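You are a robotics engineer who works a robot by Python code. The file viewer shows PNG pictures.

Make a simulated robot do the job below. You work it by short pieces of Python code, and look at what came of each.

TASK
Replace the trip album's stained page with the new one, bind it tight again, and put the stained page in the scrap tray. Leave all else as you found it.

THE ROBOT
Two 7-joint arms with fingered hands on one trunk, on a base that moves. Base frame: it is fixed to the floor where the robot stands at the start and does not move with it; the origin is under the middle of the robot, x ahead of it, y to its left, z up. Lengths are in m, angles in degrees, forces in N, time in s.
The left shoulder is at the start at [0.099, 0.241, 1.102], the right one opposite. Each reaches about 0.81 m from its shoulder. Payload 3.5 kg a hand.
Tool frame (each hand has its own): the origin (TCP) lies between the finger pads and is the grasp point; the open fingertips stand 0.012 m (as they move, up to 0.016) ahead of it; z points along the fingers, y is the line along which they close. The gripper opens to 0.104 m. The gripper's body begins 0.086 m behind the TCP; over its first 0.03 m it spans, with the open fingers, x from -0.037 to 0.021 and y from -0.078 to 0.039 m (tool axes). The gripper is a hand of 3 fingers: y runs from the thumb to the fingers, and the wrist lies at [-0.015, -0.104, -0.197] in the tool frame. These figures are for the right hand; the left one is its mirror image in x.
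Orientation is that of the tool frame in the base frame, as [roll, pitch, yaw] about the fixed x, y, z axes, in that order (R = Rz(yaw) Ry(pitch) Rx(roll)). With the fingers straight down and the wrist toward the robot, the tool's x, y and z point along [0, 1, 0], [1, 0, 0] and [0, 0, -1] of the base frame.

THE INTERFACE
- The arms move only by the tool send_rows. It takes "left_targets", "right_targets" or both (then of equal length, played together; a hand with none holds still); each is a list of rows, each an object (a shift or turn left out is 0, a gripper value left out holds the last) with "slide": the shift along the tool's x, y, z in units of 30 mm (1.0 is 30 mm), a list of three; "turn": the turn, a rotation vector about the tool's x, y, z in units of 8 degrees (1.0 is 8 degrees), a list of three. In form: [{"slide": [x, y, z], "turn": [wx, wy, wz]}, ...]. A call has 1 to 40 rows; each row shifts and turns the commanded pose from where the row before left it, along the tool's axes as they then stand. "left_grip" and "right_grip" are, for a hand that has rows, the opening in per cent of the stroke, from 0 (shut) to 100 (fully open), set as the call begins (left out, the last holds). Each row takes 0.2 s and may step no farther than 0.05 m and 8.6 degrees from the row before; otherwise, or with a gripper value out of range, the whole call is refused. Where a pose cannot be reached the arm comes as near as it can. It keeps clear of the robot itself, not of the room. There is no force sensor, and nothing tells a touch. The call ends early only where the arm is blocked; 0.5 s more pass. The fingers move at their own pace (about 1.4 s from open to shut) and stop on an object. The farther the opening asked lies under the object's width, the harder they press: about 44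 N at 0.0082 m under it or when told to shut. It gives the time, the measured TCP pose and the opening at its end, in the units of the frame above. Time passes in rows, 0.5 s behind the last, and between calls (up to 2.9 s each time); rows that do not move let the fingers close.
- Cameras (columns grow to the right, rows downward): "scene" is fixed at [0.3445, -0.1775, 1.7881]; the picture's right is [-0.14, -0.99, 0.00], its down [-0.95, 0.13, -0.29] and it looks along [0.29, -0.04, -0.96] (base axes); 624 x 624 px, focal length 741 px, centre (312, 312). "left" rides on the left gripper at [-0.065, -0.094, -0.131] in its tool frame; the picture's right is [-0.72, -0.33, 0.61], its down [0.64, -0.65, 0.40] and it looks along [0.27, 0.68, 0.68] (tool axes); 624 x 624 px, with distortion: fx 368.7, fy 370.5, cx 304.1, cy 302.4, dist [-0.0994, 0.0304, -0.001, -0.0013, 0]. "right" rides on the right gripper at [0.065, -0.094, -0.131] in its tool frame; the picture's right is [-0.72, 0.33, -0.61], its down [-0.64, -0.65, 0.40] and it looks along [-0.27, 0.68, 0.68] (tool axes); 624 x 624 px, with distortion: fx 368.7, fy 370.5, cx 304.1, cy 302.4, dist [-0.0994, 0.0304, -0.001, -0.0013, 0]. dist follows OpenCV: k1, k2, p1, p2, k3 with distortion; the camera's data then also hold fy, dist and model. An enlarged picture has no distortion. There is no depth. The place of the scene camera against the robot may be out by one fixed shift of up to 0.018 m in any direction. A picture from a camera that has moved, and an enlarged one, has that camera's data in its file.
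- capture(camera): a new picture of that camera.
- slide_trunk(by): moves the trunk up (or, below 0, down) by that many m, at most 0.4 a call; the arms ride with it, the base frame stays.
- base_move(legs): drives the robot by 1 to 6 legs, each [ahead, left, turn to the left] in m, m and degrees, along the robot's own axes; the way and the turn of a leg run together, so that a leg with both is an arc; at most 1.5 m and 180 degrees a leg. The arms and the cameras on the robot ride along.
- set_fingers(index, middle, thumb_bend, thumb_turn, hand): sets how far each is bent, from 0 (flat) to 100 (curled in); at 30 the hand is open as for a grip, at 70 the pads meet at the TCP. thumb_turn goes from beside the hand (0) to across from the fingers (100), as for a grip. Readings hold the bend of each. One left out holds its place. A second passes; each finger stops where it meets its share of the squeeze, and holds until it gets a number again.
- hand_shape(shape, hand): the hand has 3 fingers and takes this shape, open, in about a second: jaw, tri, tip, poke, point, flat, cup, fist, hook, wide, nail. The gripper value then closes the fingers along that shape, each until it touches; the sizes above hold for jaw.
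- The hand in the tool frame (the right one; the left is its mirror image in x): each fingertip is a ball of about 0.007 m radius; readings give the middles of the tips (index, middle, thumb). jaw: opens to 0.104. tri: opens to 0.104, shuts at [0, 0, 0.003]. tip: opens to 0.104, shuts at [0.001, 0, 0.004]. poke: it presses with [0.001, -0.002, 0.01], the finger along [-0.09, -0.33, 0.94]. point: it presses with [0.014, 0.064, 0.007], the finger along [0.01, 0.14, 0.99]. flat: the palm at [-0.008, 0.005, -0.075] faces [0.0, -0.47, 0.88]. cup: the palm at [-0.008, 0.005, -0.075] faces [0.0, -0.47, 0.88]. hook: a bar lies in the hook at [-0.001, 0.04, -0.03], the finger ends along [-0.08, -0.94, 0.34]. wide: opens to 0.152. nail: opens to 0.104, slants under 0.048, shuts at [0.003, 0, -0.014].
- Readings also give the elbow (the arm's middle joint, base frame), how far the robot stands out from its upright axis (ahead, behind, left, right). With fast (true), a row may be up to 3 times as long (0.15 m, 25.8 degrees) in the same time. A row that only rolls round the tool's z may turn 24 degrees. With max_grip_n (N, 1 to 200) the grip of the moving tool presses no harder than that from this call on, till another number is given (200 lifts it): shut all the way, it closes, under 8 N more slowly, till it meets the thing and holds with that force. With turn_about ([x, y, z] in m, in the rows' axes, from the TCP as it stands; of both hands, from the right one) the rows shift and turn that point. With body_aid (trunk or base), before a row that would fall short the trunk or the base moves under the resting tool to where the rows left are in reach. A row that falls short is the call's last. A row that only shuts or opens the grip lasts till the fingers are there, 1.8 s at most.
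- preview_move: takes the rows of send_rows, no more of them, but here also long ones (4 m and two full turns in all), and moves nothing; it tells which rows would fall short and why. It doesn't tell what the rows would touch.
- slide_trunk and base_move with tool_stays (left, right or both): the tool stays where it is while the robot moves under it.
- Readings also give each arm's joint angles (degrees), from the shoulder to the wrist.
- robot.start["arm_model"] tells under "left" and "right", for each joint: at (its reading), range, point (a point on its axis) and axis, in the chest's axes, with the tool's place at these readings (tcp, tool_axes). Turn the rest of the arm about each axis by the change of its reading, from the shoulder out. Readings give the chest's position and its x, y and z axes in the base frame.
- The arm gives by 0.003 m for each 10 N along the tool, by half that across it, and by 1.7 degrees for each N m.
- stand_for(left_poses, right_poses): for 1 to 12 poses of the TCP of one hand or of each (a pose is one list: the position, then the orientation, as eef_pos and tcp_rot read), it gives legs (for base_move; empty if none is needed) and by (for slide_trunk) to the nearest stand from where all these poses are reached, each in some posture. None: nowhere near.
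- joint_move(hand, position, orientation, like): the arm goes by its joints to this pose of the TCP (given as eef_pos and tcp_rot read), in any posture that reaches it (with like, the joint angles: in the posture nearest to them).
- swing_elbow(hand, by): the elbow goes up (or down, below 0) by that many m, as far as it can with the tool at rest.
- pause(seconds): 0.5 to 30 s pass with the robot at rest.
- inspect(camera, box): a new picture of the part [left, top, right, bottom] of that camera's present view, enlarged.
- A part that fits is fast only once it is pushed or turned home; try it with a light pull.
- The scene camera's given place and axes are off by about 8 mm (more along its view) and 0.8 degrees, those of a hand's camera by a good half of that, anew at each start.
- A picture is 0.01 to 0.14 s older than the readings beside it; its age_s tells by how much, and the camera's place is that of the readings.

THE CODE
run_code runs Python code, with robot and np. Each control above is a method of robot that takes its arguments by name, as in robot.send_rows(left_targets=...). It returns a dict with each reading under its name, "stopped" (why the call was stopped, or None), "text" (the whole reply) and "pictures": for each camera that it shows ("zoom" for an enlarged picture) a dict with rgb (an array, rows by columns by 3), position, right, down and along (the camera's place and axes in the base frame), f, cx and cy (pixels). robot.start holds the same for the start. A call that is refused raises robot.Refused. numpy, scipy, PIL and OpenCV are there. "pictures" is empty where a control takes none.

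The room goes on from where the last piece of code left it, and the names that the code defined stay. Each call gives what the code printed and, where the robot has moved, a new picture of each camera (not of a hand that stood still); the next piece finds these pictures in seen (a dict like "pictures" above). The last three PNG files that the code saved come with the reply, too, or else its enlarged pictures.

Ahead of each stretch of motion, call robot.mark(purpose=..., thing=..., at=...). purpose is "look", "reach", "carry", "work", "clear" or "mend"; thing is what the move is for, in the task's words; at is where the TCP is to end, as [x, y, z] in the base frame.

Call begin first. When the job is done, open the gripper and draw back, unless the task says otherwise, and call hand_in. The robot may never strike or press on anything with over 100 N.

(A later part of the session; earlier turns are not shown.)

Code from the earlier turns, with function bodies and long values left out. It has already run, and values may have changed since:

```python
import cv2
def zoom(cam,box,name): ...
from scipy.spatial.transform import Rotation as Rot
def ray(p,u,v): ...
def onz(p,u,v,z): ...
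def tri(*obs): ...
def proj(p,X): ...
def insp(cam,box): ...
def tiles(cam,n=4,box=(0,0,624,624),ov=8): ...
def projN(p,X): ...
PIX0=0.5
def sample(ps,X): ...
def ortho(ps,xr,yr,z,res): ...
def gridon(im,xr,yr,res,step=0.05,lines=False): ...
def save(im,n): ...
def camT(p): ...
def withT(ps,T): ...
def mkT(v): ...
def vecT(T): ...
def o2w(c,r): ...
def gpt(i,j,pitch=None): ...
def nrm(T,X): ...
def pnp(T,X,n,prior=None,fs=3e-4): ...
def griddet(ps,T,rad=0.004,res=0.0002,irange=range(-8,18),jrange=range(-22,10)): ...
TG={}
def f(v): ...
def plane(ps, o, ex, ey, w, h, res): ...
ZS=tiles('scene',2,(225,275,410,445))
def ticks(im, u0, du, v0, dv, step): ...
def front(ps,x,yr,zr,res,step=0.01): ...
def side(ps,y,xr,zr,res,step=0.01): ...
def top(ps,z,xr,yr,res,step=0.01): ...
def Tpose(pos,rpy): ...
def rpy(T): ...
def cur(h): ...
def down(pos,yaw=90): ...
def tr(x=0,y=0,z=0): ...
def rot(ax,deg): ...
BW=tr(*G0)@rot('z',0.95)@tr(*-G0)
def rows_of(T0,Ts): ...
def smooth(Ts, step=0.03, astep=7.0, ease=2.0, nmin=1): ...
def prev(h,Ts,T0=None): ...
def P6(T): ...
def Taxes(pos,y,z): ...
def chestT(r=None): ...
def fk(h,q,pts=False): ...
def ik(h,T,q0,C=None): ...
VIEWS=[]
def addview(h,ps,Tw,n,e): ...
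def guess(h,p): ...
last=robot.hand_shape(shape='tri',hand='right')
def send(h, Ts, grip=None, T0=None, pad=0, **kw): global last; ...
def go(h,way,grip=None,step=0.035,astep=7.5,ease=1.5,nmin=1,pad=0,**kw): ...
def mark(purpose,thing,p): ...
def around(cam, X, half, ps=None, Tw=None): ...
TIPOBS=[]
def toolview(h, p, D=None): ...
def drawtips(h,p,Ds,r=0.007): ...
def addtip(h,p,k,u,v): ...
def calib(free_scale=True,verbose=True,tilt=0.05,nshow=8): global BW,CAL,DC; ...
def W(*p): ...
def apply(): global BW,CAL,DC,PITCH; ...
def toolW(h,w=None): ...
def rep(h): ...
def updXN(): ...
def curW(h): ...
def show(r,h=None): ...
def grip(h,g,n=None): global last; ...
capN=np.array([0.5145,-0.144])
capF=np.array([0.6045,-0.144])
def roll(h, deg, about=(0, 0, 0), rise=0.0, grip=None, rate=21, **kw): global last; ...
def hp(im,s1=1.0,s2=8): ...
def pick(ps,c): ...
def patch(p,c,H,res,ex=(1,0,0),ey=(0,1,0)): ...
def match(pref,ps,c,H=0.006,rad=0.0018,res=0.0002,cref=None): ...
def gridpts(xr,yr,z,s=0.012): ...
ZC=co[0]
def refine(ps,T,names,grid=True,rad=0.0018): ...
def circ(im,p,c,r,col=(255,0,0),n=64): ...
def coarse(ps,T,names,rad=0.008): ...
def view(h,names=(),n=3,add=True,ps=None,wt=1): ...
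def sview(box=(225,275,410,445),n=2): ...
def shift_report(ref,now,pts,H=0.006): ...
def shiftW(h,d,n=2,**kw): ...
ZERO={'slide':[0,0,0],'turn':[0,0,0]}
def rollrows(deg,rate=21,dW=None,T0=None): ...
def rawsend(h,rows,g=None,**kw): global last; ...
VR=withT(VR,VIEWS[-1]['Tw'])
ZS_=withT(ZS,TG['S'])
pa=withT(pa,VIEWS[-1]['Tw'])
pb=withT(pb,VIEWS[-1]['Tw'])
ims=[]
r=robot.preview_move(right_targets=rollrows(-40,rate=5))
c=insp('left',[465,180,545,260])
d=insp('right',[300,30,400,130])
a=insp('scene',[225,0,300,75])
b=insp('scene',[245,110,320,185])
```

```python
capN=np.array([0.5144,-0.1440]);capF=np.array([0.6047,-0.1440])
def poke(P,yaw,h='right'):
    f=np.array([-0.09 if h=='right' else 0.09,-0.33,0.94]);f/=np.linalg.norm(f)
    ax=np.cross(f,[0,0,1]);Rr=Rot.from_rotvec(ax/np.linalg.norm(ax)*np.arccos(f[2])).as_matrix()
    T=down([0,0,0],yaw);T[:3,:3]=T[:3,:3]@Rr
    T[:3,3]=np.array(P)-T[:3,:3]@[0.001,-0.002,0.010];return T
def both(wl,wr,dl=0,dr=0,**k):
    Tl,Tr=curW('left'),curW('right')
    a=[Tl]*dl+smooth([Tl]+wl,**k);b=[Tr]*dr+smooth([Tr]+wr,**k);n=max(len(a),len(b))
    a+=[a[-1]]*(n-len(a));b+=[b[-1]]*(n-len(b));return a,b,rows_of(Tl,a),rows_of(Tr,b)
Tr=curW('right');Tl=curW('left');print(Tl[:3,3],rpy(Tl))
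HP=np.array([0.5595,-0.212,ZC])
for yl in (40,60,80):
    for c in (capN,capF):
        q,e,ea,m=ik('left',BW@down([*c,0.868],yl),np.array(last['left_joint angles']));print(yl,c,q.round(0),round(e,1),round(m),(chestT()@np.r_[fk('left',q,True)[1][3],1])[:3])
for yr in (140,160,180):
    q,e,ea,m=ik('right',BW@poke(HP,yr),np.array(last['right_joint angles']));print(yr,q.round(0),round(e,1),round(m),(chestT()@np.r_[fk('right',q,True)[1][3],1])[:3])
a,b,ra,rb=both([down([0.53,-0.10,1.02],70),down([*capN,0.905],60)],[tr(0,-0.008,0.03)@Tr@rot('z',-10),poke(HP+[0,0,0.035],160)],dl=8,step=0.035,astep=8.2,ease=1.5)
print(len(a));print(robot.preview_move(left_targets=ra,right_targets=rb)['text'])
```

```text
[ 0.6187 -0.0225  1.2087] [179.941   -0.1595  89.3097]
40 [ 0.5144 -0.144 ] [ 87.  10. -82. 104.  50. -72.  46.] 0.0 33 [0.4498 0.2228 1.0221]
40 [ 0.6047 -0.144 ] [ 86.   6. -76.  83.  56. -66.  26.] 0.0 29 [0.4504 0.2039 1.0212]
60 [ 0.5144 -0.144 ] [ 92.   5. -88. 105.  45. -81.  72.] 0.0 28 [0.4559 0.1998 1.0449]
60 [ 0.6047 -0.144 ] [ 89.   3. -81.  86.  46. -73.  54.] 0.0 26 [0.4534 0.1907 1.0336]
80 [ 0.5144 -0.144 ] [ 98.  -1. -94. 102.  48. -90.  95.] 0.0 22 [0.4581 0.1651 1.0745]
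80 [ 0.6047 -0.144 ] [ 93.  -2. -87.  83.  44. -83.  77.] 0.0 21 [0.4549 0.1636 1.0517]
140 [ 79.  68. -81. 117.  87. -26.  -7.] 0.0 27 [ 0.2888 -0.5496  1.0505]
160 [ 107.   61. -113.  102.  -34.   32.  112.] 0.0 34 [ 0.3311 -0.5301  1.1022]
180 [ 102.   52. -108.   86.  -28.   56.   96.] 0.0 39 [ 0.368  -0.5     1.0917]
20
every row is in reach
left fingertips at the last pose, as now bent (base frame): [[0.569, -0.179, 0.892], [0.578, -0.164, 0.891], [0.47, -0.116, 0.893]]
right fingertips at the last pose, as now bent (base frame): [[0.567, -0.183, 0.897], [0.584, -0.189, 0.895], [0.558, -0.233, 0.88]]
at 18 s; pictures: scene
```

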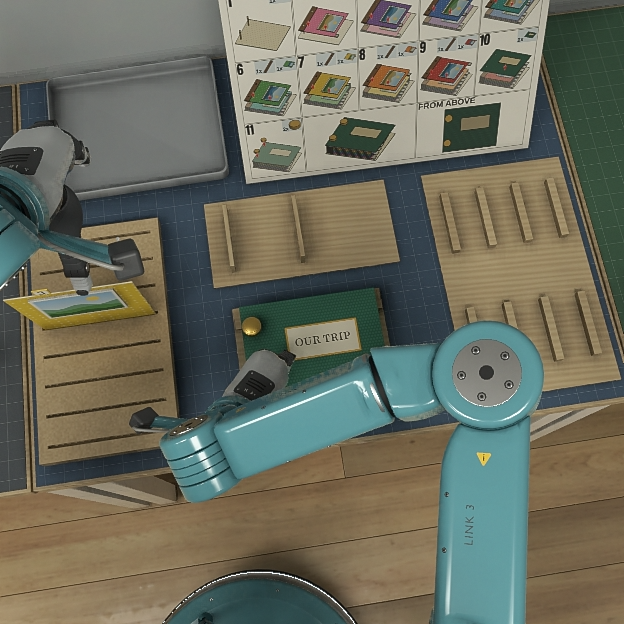

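```python
HP=np.array([0.5595,-0.222,ZC])
mark('reach','cover (hold it down) and near cap (pull it off)',[*capN,0.868])
last=robot.hand_shape(shape='tri',hand='left')
Tr=curW('right')
a,b,ra,rb=both([down([0.54,-0.10,1.03],84),down([*capN,0.905],80)],[tr(0,-0.004,0.028)@Tr@rot('z',-10),poke(HP+[0,0,0.035],140)],dl=6,step=0.035,astep=8.2,ease=1.5)
last=robot.send_rows(left_targets=ra,right_targets=rb,left_grip=42);show(last)
last=robot.hand_shape(shape='poke',hand='right');show(last,'right')
VL=view('left');VR=view('right')
save(np.hstack([around('left',[*capN,0.87],90,VL)['rgb'],around('right',[*capN,0.87],90,VR)['rgb']]),'z1')
```

```text
left W [ 0.5133 -0.1451  0.9029] [179.88  -0.15  79.96] w 0.0421 tri [53.0, 54.0, 54.0, 100.0] q [104.5, -2.1, -93.3, 102.1, 54.1, -90.1, 96.0] 
   tips [[-0.0091, 0.0293, 0.0037], [0.0079, 0.0279, 0.0034], [0.0006, -0.0308, 0.0026]]
right W [ 0.5603 -0.2249  0.9005] [160.44  -5.2  140.61] w 0.0379 tri [55.0, 56.0, 55.0, 100.0] q [129.5, 65.1, -134.7, 118.8, 113.7, -11.6, -19.8] 
   tips [[0.0093, 0.0257, 0.0045], [-0.0085, 0.0264, 0.0042], [-0.0002, -0.0272, 0.0024]]
t 22.6 stopped None chest [0.1393, -0.0399, 1.1062]
right W [ 0.5603 -0.2248  0.9008] [160.42  -5.19 140.65] w 0.0 poke [69.0, 91.0, 100.0, 94.0] q [129.5, 65.1, -134.6, 118.8, 113.7, -11.7, -19.8] 
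   tips [[0.0024, 0.0035, 0.0037], [-0.009, -0.0033, -0.0454], [0.0102, 0.0013, -0.0373]]
t 24.2 stopped None chest [0.1394, -0.0399, 1.1061]
left pts 0 22 med 0.55 max 1.67 mrad vs guess: deg [-0.19  0.06 -0.08] mm [-0.6 -1.5  1.4]
tool by camera [ 0.5122 -0.1461  0.904 ] [-179.91   -0.07   80.15]
right pts 0 26 med 0.36 max 1.43 mrad vs guess: deg [ 0.08 -0.11 -0.04] mm [ 0.8  1.9 -0.5]
tool by camera [ 0.5608 -0.2225  0.9003] [160.43  -5.21 140.79]
at 24 s; pictures: scene, right, left, z1.png
```

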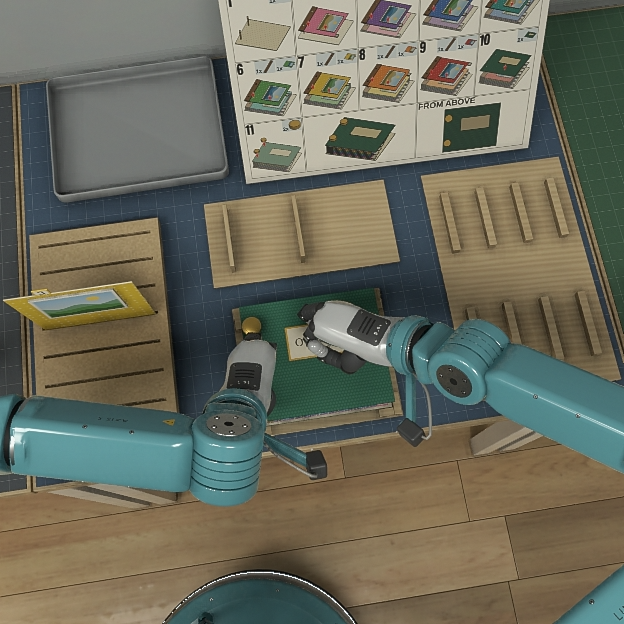

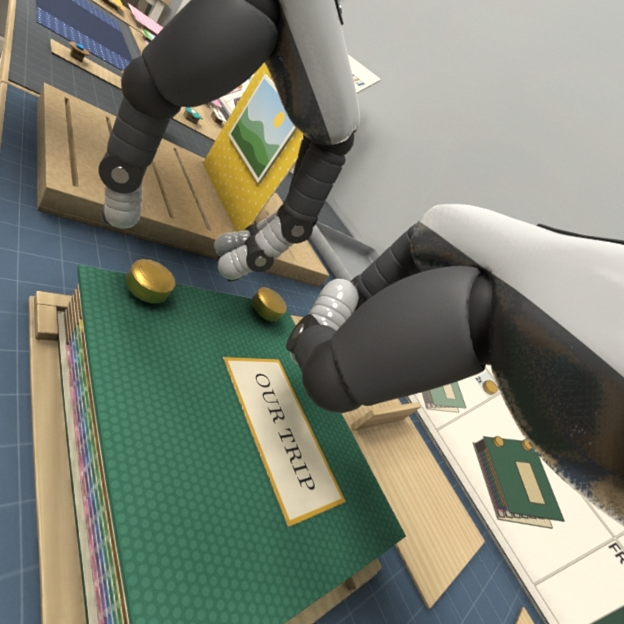

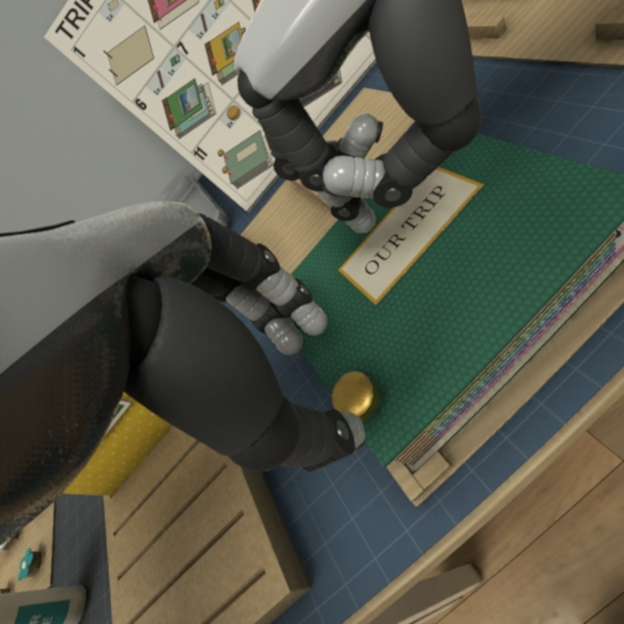

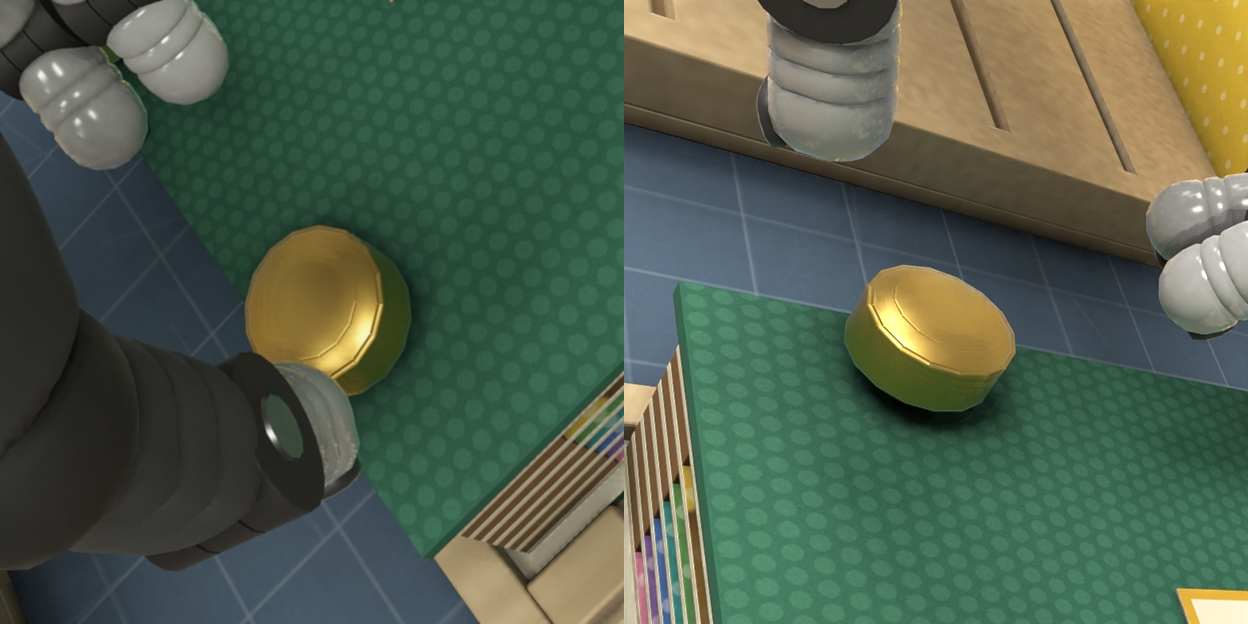

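```python
updXN();calib(nshow=4);apply()
VL=withT(VL,VIEWS[-2]['Tw']);VR=withT(VR,VIEWS[-1]['Tw'])
TLw=toolW('left');print(TLw[:3,3],curW('left')[:3,3],toolW('right')[:3,3],curW('right')[:3,3])
def tipsW(h,T=None):
    T=toolW(h) if T is None else T
    return np.array([(T@np.r_[t,1])[:3] for t in last[h+'_fingertips']])
def overlay_tips(p,pts,r=0.007):
    im=p['rgb'].copy()
    for t in pts:
        u,v=proj(p,t);d=(np.array(t)-p['position'])@p['along']
        cv2.circle(im,(int((u-PIX0)*16),int((v-PIX0)*16)),int(16*p['f']*r/d),(255,0,0),1,cv2.LINE_AA,4)
    return im
tl=tipsW('left');trr=tipsW('right')
a=around('right',tl[0],45,VR);b=around('right',tl[2],45,VR);c=around('left',trr[0],45,VL);d=around('left',tl[0],45,VL)
save(np.vstack([np.hstack([overlay_tips(a,tl),overlay_tips(b,tl)]),np.hstack([overlay_tips(c,trr),overlay_tips(d,tl)])]),'z1')
```

```text
yaw 0.80 tilt [0.   0.02] t [ 6.6  2.2 -9.5] +- [0.4 0.4 1.1] pitch 0.02546 +- 0.00003
right [-0.42  0.32 -0.  ] [-5.3  2.  -6.7] +- [0.8 0.6 0.7]
left [ 0.35 -0.33 -0.23] [-1.4  0.4  4. ] +- [0.6 0.6 0.8]
[[-0.17  0.06  0.12 -0.44 -0.17 -0.61]
 [-0.09 -0.06  0.09 -0.08  0.19 -1.23]
 [-0.13  0.05 -0.05  0.25 -0.85 -0.96]
 [ 0.08 -0.07 -0.04 -0.47 -0.09  0.85]]
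tips [ 0.3 -0.2  0.8  0.3 -2.4  1.4 -2.   0.7]
[ 0.5121 -0.1453  0.9048] [ 0.5128 -0.1445  0.9041] [ 0.5601 -0.2233  0.9015] [ 0.5599 -0.2243  0.9021]
at 24 s; pictures: z1.png
```

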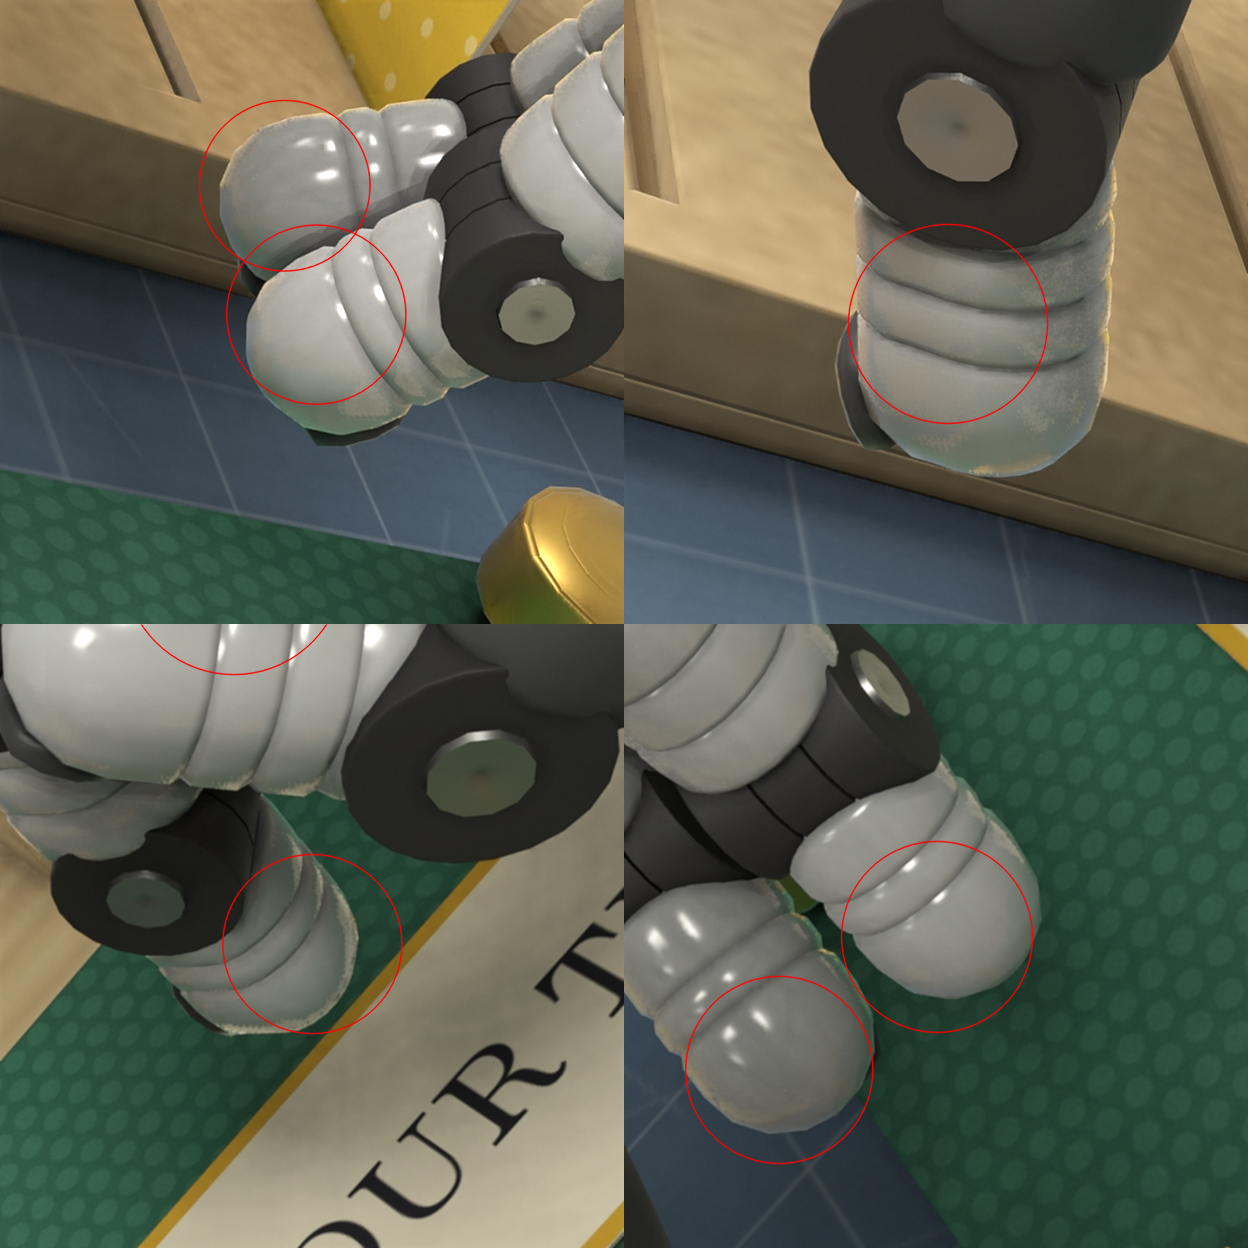

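```python
TIPOBS.clear();calib(nshow=2);apply()
def err(h):
    # rows are relative, so start them from the best estimate of the present pose
    w=[x for x in VIEWS if x['h']==h][-1]
    return toolW(h) if w['t']==last['clock'] else curW(h)
def both(wl,wr,dl=0,dr=0,**k):
    Tl,Tr=err('left'),err('right')
    a=[Tl]*dl+(smooth([Tl]+wl,**k) if wl else []);b=[Tr]*dr+(smooth([Tr]+wr,**k) if wr else []);n=max(len(a),len(b))
    a+=[a[-1]]*(n-len(a));b+=[b[-1]]*(n-len(b));return a,b,rows_of(Tl,a),rows_of(Tr,b)
def go(h,way,grip=None,step=0.035,astep=8.0,ease=1.5,nmin=1,pad=0,pre=0,**kw):
    T0=err(h);Ts=[T0]*pre+smooth([T0]+list(way),step,astep,ease,nmin);print(len(Ts),'rows')
    return send(h,Ts,grip,T0,pad,**kw)
print(err('left')[:3,3],err('right')[:3,3])
CMDR=poke(HP+[0,0,-0.005],140)
a,b,ra,rb=both([down([*capN,0.869],80)@tr(0,-0.0015,0)],[CMDR],step=0.012,ease=1.5)
mark('work','hold the cover down, grip the near cap',[*capN,0.869])
last=robot.send_rows(left_targets=ra,right_targets=rb);show(last)
grip('left',0,30)
VL=view('left');VR=view('right');print('cmd right',CMDR[:3,3],rpy(CMDR))
save(np.hstack([around('left',HP,70,VL)['rgb'],around('right',[*capN,0.865],70,VR)['rgb']]),'z1')
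```

```text
yaw 0.79 tilt [0.01 0.02] t [  6.5   2.3 -10.8] +- [0.4 0.5 1.6] pitch 0.02545 +- 0.00003
right [-0.43  0.33  0.01] [-6.2  2.6 -5.9] +- [1.2 0.8 0.9]
left [ 0.36 -0.32 -0.22] [-0.6  1.   4.9] +- [0.9 0.9 1.1]
[[-0.13  0.04 -0.05  0.15 -0.78 -0.98]
 [ 0.08 -0.07 -0.04 -0.49  0.11  0.63]]
tips []
[ 0.5122 -0.1452  0.9061] [ 0.56   -0.2236  0.9028]
left W [ 0.5162 -0.1425  0.8705] [179.87  -0.01  80.12] w 0.0429 tri [53.0, 54.0, 54.0, 100.0] q [101.6, -1.7, -96.8, 102.0, 50.3, -87.8, 97.4] 
   tips [[-0.0078, 0.0293, 0.0042], [0.0079, 0.0279, 0.0034], [0.0006, -0.0308, 0.0026]]
right W [ 0.5603 -0.2244  0.8649] [160.48  -4.94 140.57] w 0.0 poke [71.0, 93.0, 100.0, 100.0] q [117.9, 65.8, -127.5, 117.1, 104.5, -10.1, -16.1] 
   tips [[0.0029, 0.0, 0.0024], [-0.0097, -0.0045, -0.0476], [0.0065, -0.0028, -0.0403]]
t 26.2 stopped None chest [0.14, -0.0401, 1.1031]
left W [ 0.5155 -0.1431  0.8687] [179.94  -0.17  79.94] w 0.0146 tri [66.0, 67.0, 63.0, 100.0] q [101.5, -1.8, -96.8, 102.0, 50.4, -87.8, 97.5] 
   tips [[-0.0101, 0.0115, 0.0043], [0.0096, 0.0121, 0.0038], [0.0002, -0.0174, 0.0032]]
t 27.8 stopped None chest [0.1399, -0.0401, 1.103]
left pts 0 20 med 0.88 max 2.04 mrad vs guess: deg [-0.02  0.13 -0.16] mm [-1.6  1.1  1.2]
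tool by camera [ 0.5136 -0.1423  0.8696] [179.99   0.03  80.  ]
right pts 0 25 med 0.28 max 1.45 mrad vs guess: deg [ 0.01 -0.02 -0.01] mm [ 0.4 -0.1 -0.6]
tool by camera [ 0.5605 -0.2244  0.8644] [160.49  -4.93 140.62]
cmd right [ 0.5601 -0.2243  0.8592] [160.6557  -5.1621 140.8804]
at 28 s; pictures: scene, right, left, z1.png
```

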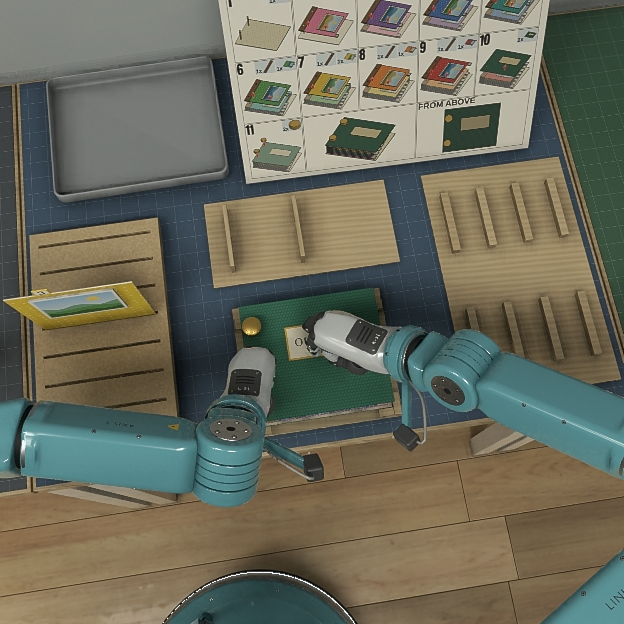

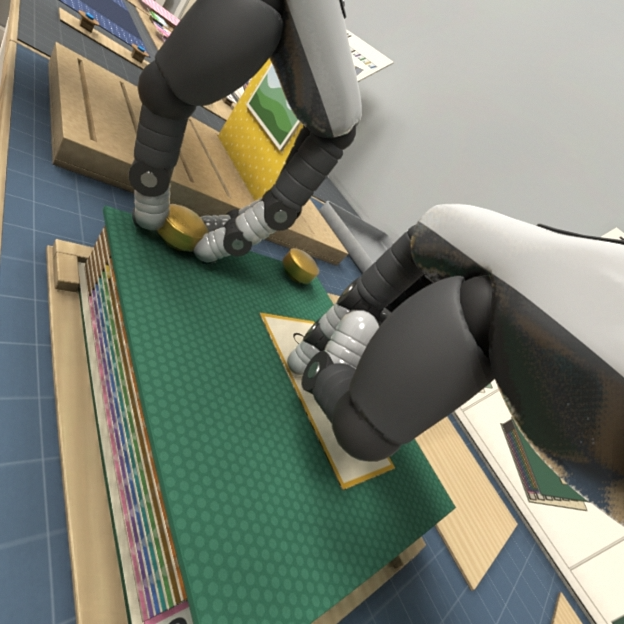

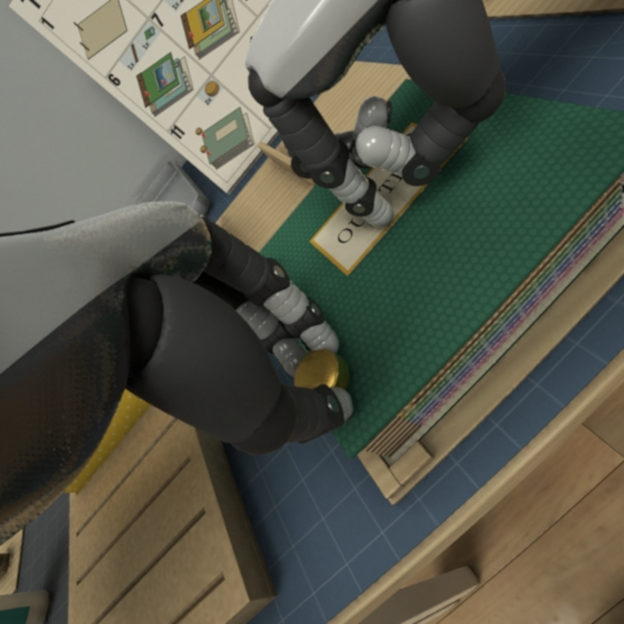

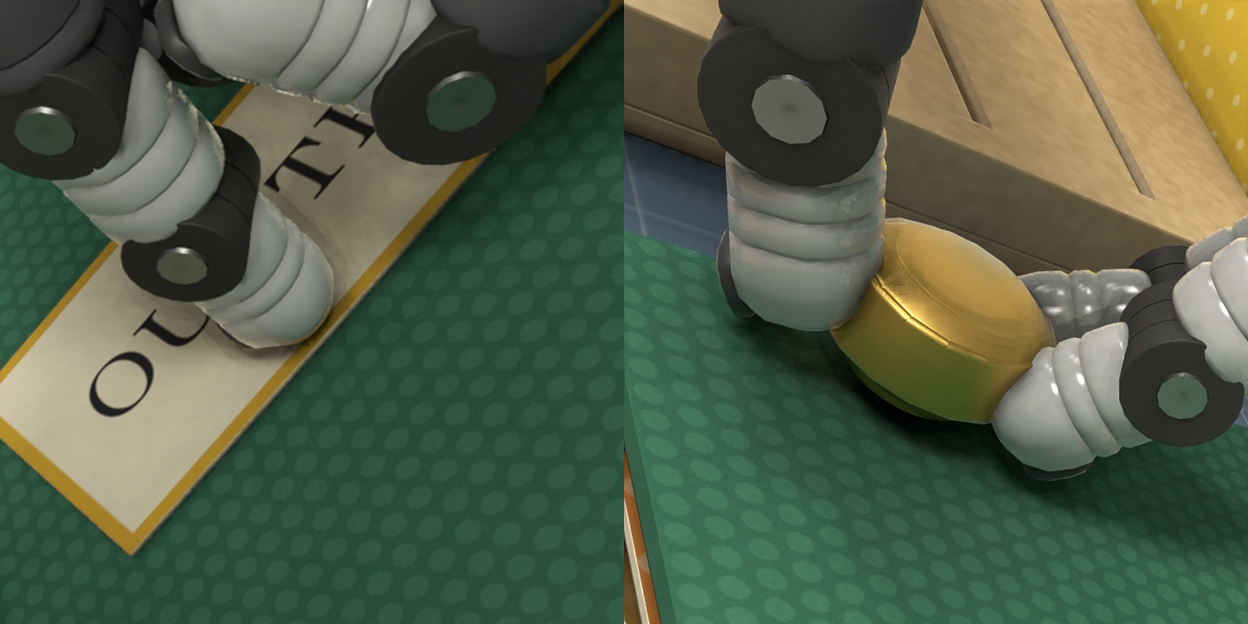

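```python
mark('work','near cap: pull it off its post',[*capN,0.89])
box=[120,180,260,320]
p0=insp('right',box)
shiftW('left',[0,0,0.005],3)
p1=insp('right',box);show(last,'right')
save(np.hstack([p0['rgb'],p1['rgb']]),'z1')
```

```text
left W [ 0.5146 -0.1425  0.8712] [-179.85   -0.21   79.96] w 0.0115 tri [66.0, 68.0, 63.0, 100.0] q [101.7, -1.7, -96.5, 102.2, 50.7, -88.1, 97.3] 
   tips [[-0.0115, 0.0129, 0.0042], [0.0099, 0.0099, 0.0034], [0.0, -0.016, 0.0035]]
t 28.9 stopped None chest [0.1404, -0.0399, 1.103]
right W [ 0.5614 -0.2237  0.8662] [160.51  -4.89 140.58] w 0.0 poke [71.0, 93.0, 100.0, 100.0] q [118.0, 65.9, -127.5, 117.1, 104.5, -10.1, -16.0] 
   tips [[0.0029, 0.0, 0.0024], [-0.0097, -0.0045, -0.0476], [0.0065, -0.0028, -0.0403]]
t 28.9 stopped None chest [0.1404, -0.0399, 1.103]
at 29 s; pictures: scene, left, z1.png
```

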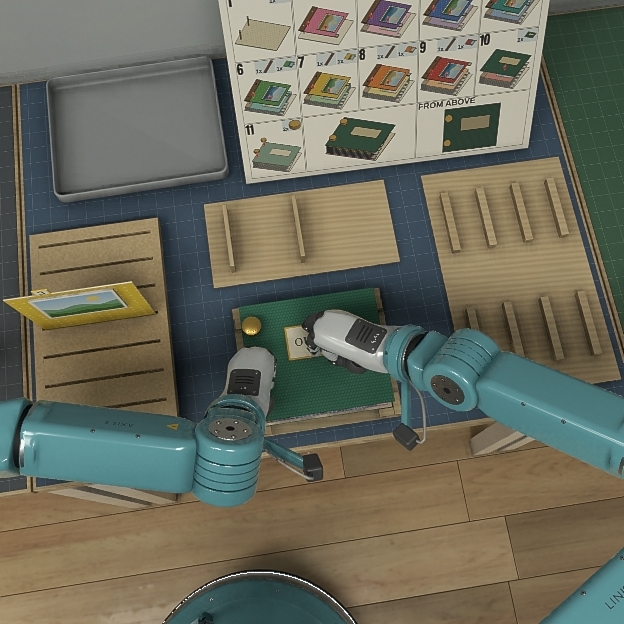

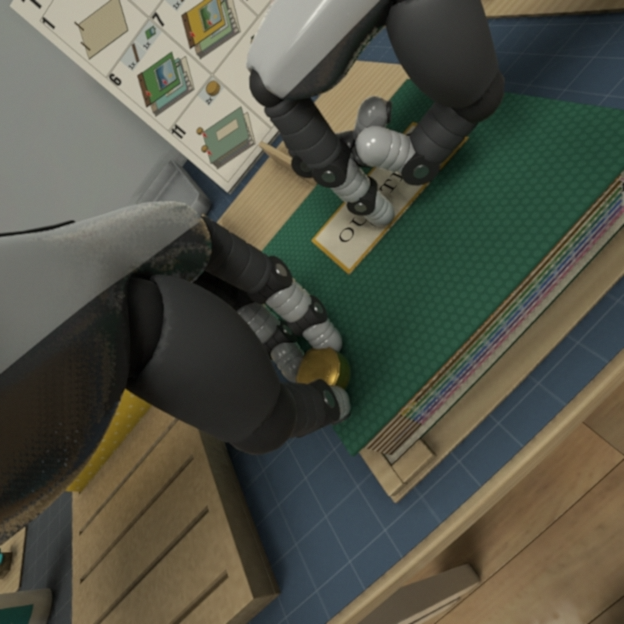

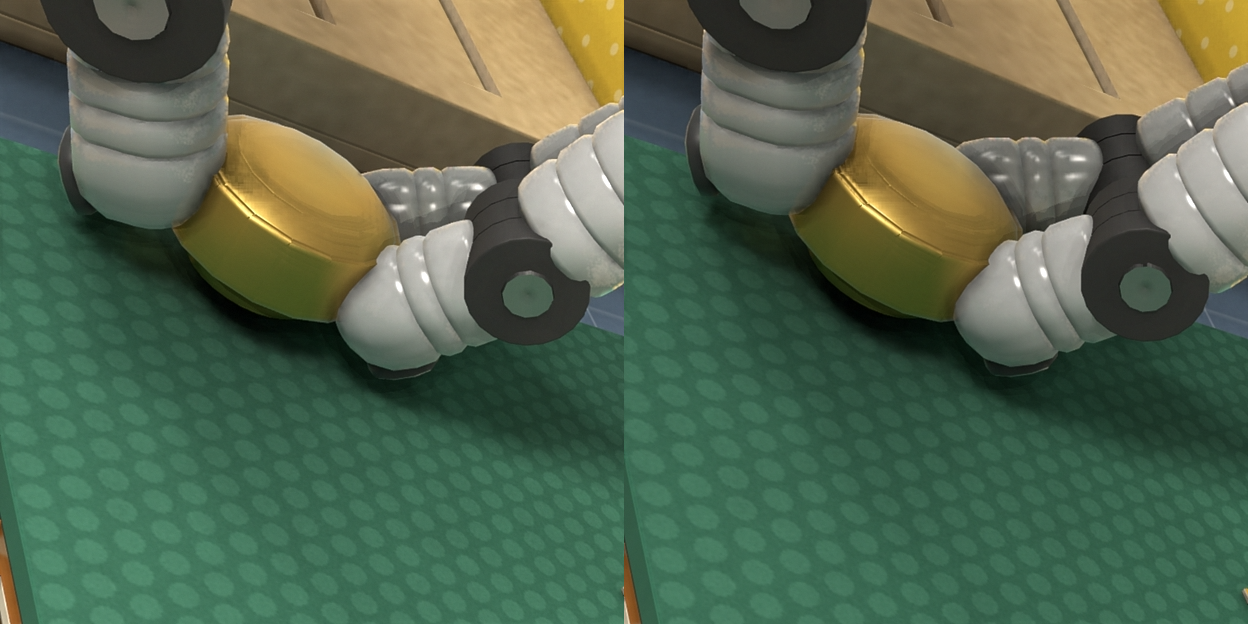

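```python
mark('mend','near cap: grip anew under its rim',[*capN,0.86])
grip('left',40)
last=robot.hand_shape(shape='nail',hand='left');show(last,'left')
grip('left',36)
VL=view('left');VR=view('right')
tl=tipsW('left');print(tl)
p=around('right',[*capN,0.872],80,VR);q=around('left',[*capN,0.872],80,VL)
save(np.hstack([overlay_tips(p,tl),overlay_tips(q,tl)]),'z1')
```

```text
left W [ 0.5144 -0.1427  0.8756] [179.98  -0.01  80.08] w 0.0428 tri [54.0, 54.0, 52.0, 100.0] q [102.0, -1.7, -96.1, 102.0, 50.9, -88.2, 97.1] 
   tips [[-0.0085, 0.0277, 0.0034], [0.0087, 0.0284, 0.004], [-0.0004, -0.0284, 0.0026]]
t 30.6 stopped None chest [0.1403, -0.0398, 1.103]
left W [ 0.5143 -0.1426  0.8757] [179.97  -0.    80.09] w 0.0952 nail [32.0, 91.0, 33.0, 98.0] q [102.0, -1.7, -96.1, 102.1, 50.9, -88.2, 97.1] 
   tips [[-0.0005, 0.055, 0.0037], [0.0087, -0.003, -0.0429], [0.0007, -0.0577, 0.0021]]
t 31.6 stopped None chest [0.1401, -0.0399, 1.103]
left W [ 0.5141 -0.1428  0.8759] [179.95  -0.02  80.08] w 0.0352 nail [69.0, 93.0, 46.0, 100.0] q [102.0, -1.7, -96.1, 102.1, 50.9, -88.2, 97.1] 
   tips [[-0.0028, 0.0234, -0.0142], [0.0088, -0.0042, -0.048], [-0.0018, -0.0251, -0.0152]]
t 33.6 stopped None chest [0.1398, -0.0401, 1.1031]
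left pts 0 16 med 0.61 max 1.66 mrad vs guess: deg [ 0.02 -0.03  0.02] mm [-0.   0.5 -0.5]
tool by camera [ 0.5141 -0.1422  0.8755] [179.93  -0.04  80.06]
right pts 0 28 med 0.30 max 1.39 mrad vs guess: deg [-0.01 -0.01  0.  ] mm [ 1.2 -1.5  0.5]
tool by camera [ 0.5599 -0.2245  0.864 ] [160.77  -4.98 140.63]
[[ 0.5367 -0.149   0.8897]
 [ 0.5114 -0.1329  0.9235]
 [ 0.4891 -0.1397  0.8906]]
at 34 s; pictures: scene, left, z1.png
```

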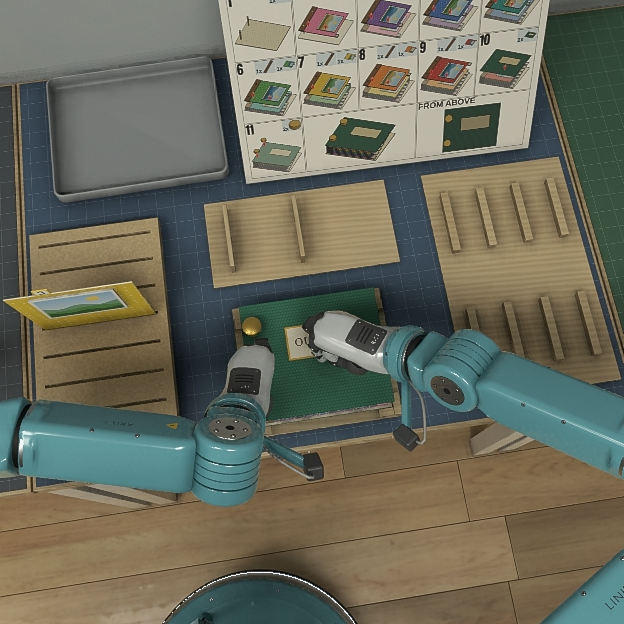

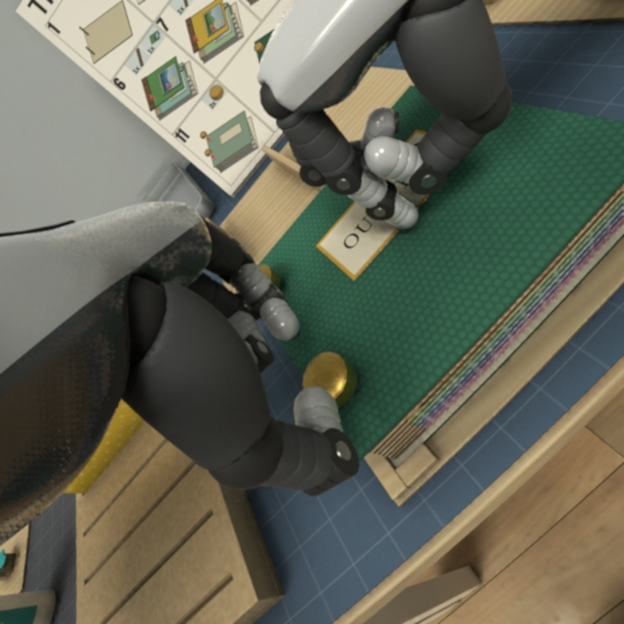

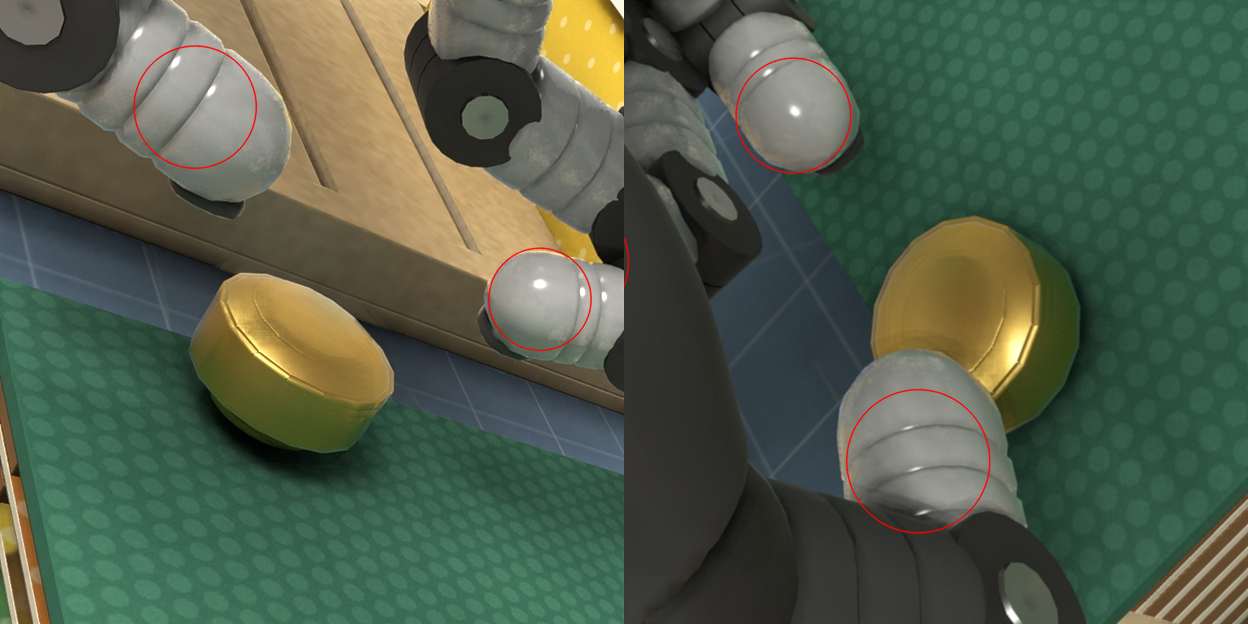

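```python
print('thumb ball',tri((p,232,141),(q,917-624,424)),'index ball',tri((p,538,302),(q,798-624,115)))
for pp,uv,r in ((p,(232,141),59),(p,(538,302),53),(q,(293,424),75),(q,(174,115),58)):
    print(r/pp['f']*((np.array([0.49 if r in (59,75) else 0.537,-0.144,0.888])-pp['position'])@pp['along']))
a=around('right',tl[2]+[0.004,0,-0.004],30,VR);b=around('right',tl[0]+[0.004,0,0],30,VR)
save(np.hstack([a['rgb'],b['rgb']]),'z1')
```

```text
thumb ball (array([ 0.4936, -0.141 ,  0.8891]), [0.3, 0.3]) index ball (array([ 0.5364, -0.1495,  0.8894]), [0.0, 0.0])
0.00673910106293349
0.007390467490765657
0.007432944304866342
0.007156136939912551
at 34 s; pictures: z1.png
```

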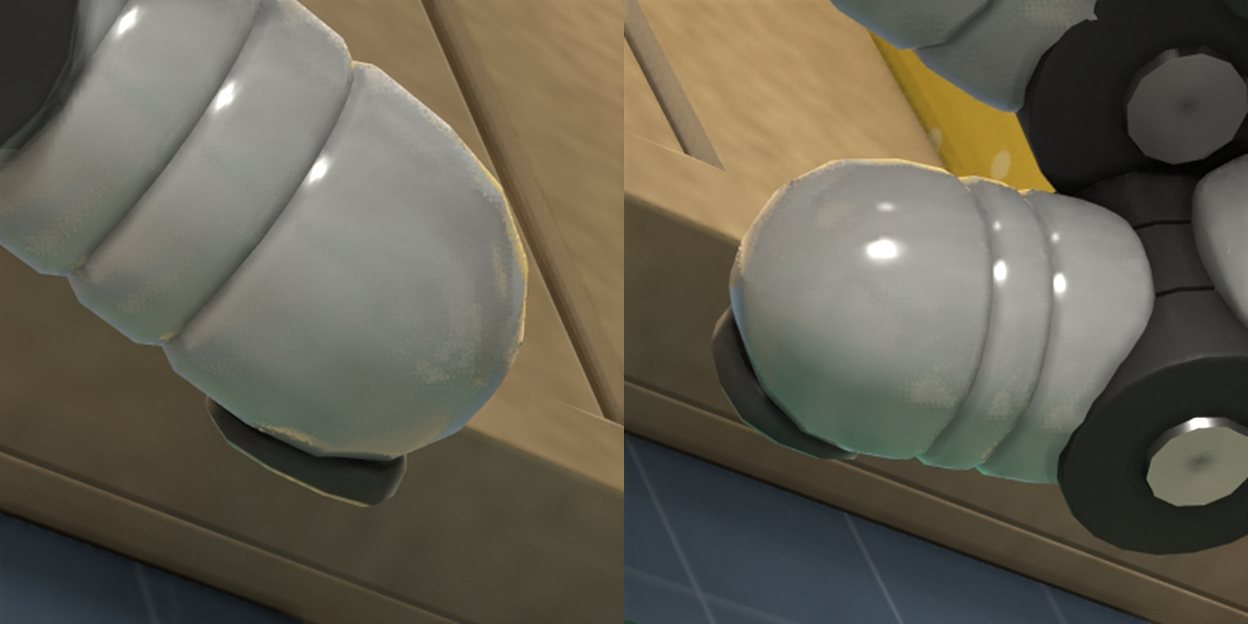

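```python
TLn=tr(-0.0006,0.0012,-0.0252)@err('left');print(TLn[:3,3])
go('left',[TLn],step=0.012,ease=1.5)
grip('left',0,44)
p0=insp('right',box)
mark('work','near cap: pull it off its post',[*capN,0.875])
shiftW('left',[0,0,0.006],3)
p1=insp('right',box);show(last,'right')
save(np.hstack([p0['rgb'],p1['rgb']]),'z1')
```

```text
[ 0.5135 -0.141   0.8503]
4 rows
left W [ 0.5159 -0.1415  0.8487] [179.99  -0.15  80.05] w 0.0374 nail [66.0, 93.0, 45.0, 100.0] q [98.9, -1.8, -99.4, 101.1, 47.5, -86.0, 98.5] 
   tips [[-0.0009, 0.0253, -0.014], [0.0085, -0.0035, -0.0469], [-0.0009, -0.0259, -0.015]]
t 34.9 stopped None chest [0.1387, -0.0407, 1.1071]
left W [ 0.5156 -0.1408  0.8486] [179.91  -0.17  80.04] w 0.0158 nail [73.0, 96.0, 50.0, 100.0] q [98.9, -1.8, -99.4, 101.2, 47.4, -86.0, 98.5] 
   tips [[-0.003, 0.0158, -0.0146], [0.0088, -0.0046, -0.0514], [-0.0025, -0.0152, -0.015]]
t 36.7 stopped None chest [0.1388, -0.0403, 1.1071]
left W [ 0.5137 -0.1413  0.8524] [179.93  -0.23  80.04] w 0.0138 nail [73.0, 100.0, 50.0, 100.0] q [99.2, -1.8, -99.1, 101.3, 47.8, -86.3, 98.3] 
   tips [[-0.0031, 0.0143, -0.0128], [0.0089, -0.0026, -0.0571], [-0.0025, -0.0152, -0.015]]
t 37.7 stopped None chest [0.1389, -0.0407, 1.107]
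right W [ 0.561  -0.222   0.8654] [160.59  -4.93 140.67] w 0.0 poke [74.0, 93.0, 100.0, 100.0] q [116.6, 65.4, -127.1, 116.4, 105.2, -9.9, -17.1] 
   tips [[0.0038, -0.0074, 0.0001], [-0.0097, -0.0045, -0.0476], [0.0057, -0.0033, -0.0414]]
t 37.7 stopped None chest [0.1389, -0.0407, 1.107]
at 38 s; pictures: scene, left, z1.png
```

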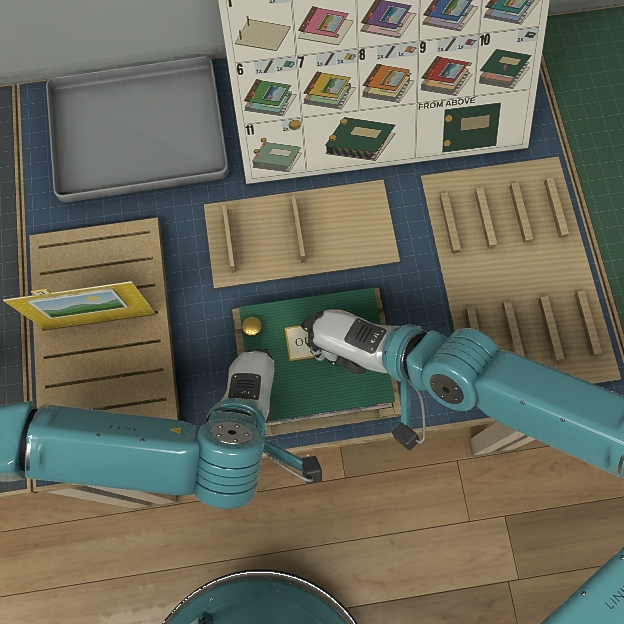

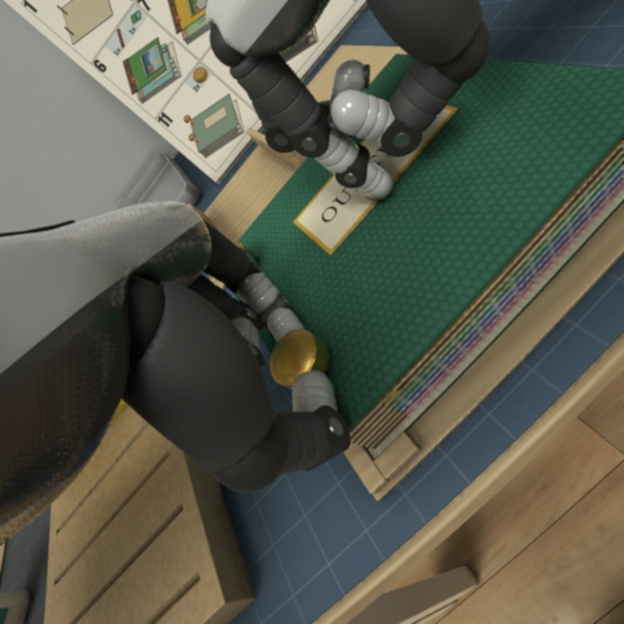

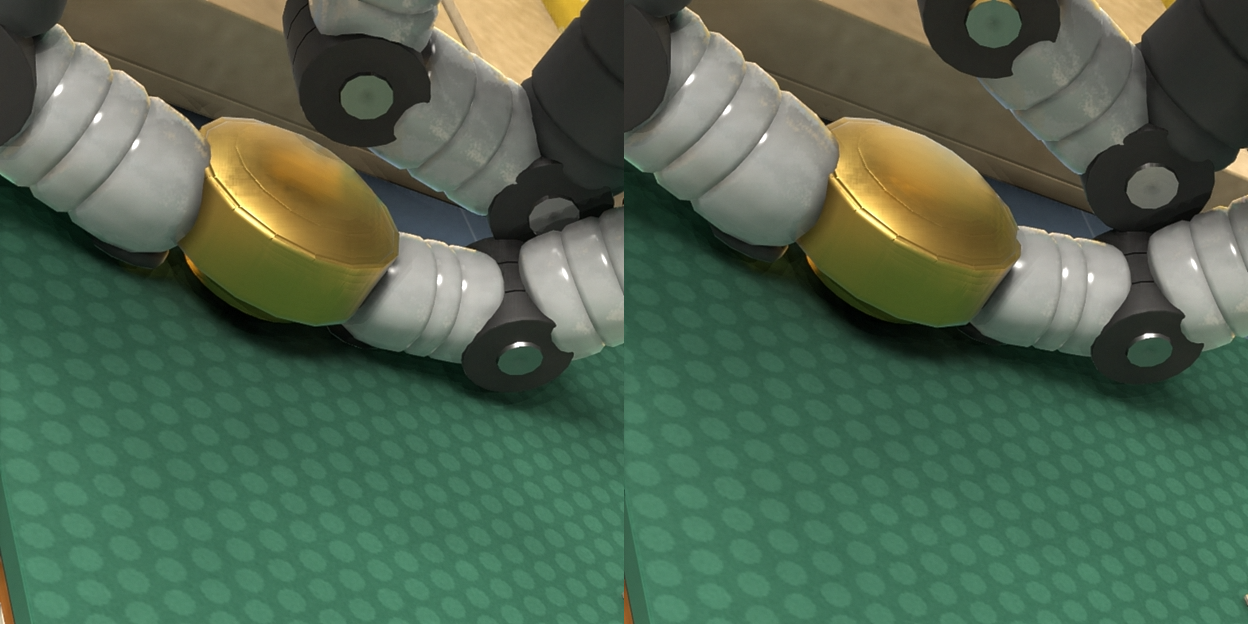

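```python
def shift2(dl,dr,n=3):
    global last
    Tl,Tr=curW('left'),curW('right')
    a=[tr(*(np.array(dl)*(i+1)/n))@Tl for i in range(n)];b=[tr(*(np.array(dr)*(i+1)/n))@Tr for i in range(n)]
    last=robot.send_rows(left_targets=rows_of(Tl,a),right_targets=rows_of(Tr,b));show(last)
shift2([0,0,0.005],[0,0,-0.0025])
p2=insp('right',box)
save(np.hstack([p1['rgb'],p2['rgb']]),'z1')
```

```text
left W [ 0.5157 -0.1421  0.8563] [179.88  -0.2   80.03] w 0.0128 nail [73.0, 100.0, 50.0, 100.0] q [99.4, -1.8, -98.6, 101.4, 48.2, -86.6, 98.1] 
   tips [[-0.0031, 0.0143, -0.0128], [0.0089, -0.0026, -0.0571], [-0.0033, -0.0152, -0.0141]]
right W [ 0.5605 -0.2246  0.8661] [160.29  -4.91 140.72] w 0.0 poke [74.0, 93.0, 100.0, 100.0] q [113.4, 66.4, -122.9, 116.4, 102.9, -11.5, -15.6] 
   tips [[0.0037, -0.0075, -0.0003], [-0.0097, -0.0045, -0.0476], [0.0057, -0.0033, -0.0414]]
t 38.5 stopped None chest [0.1388, -0.0408, 1.1073]
at 39 s; pictures: scene, left, z1.png
```

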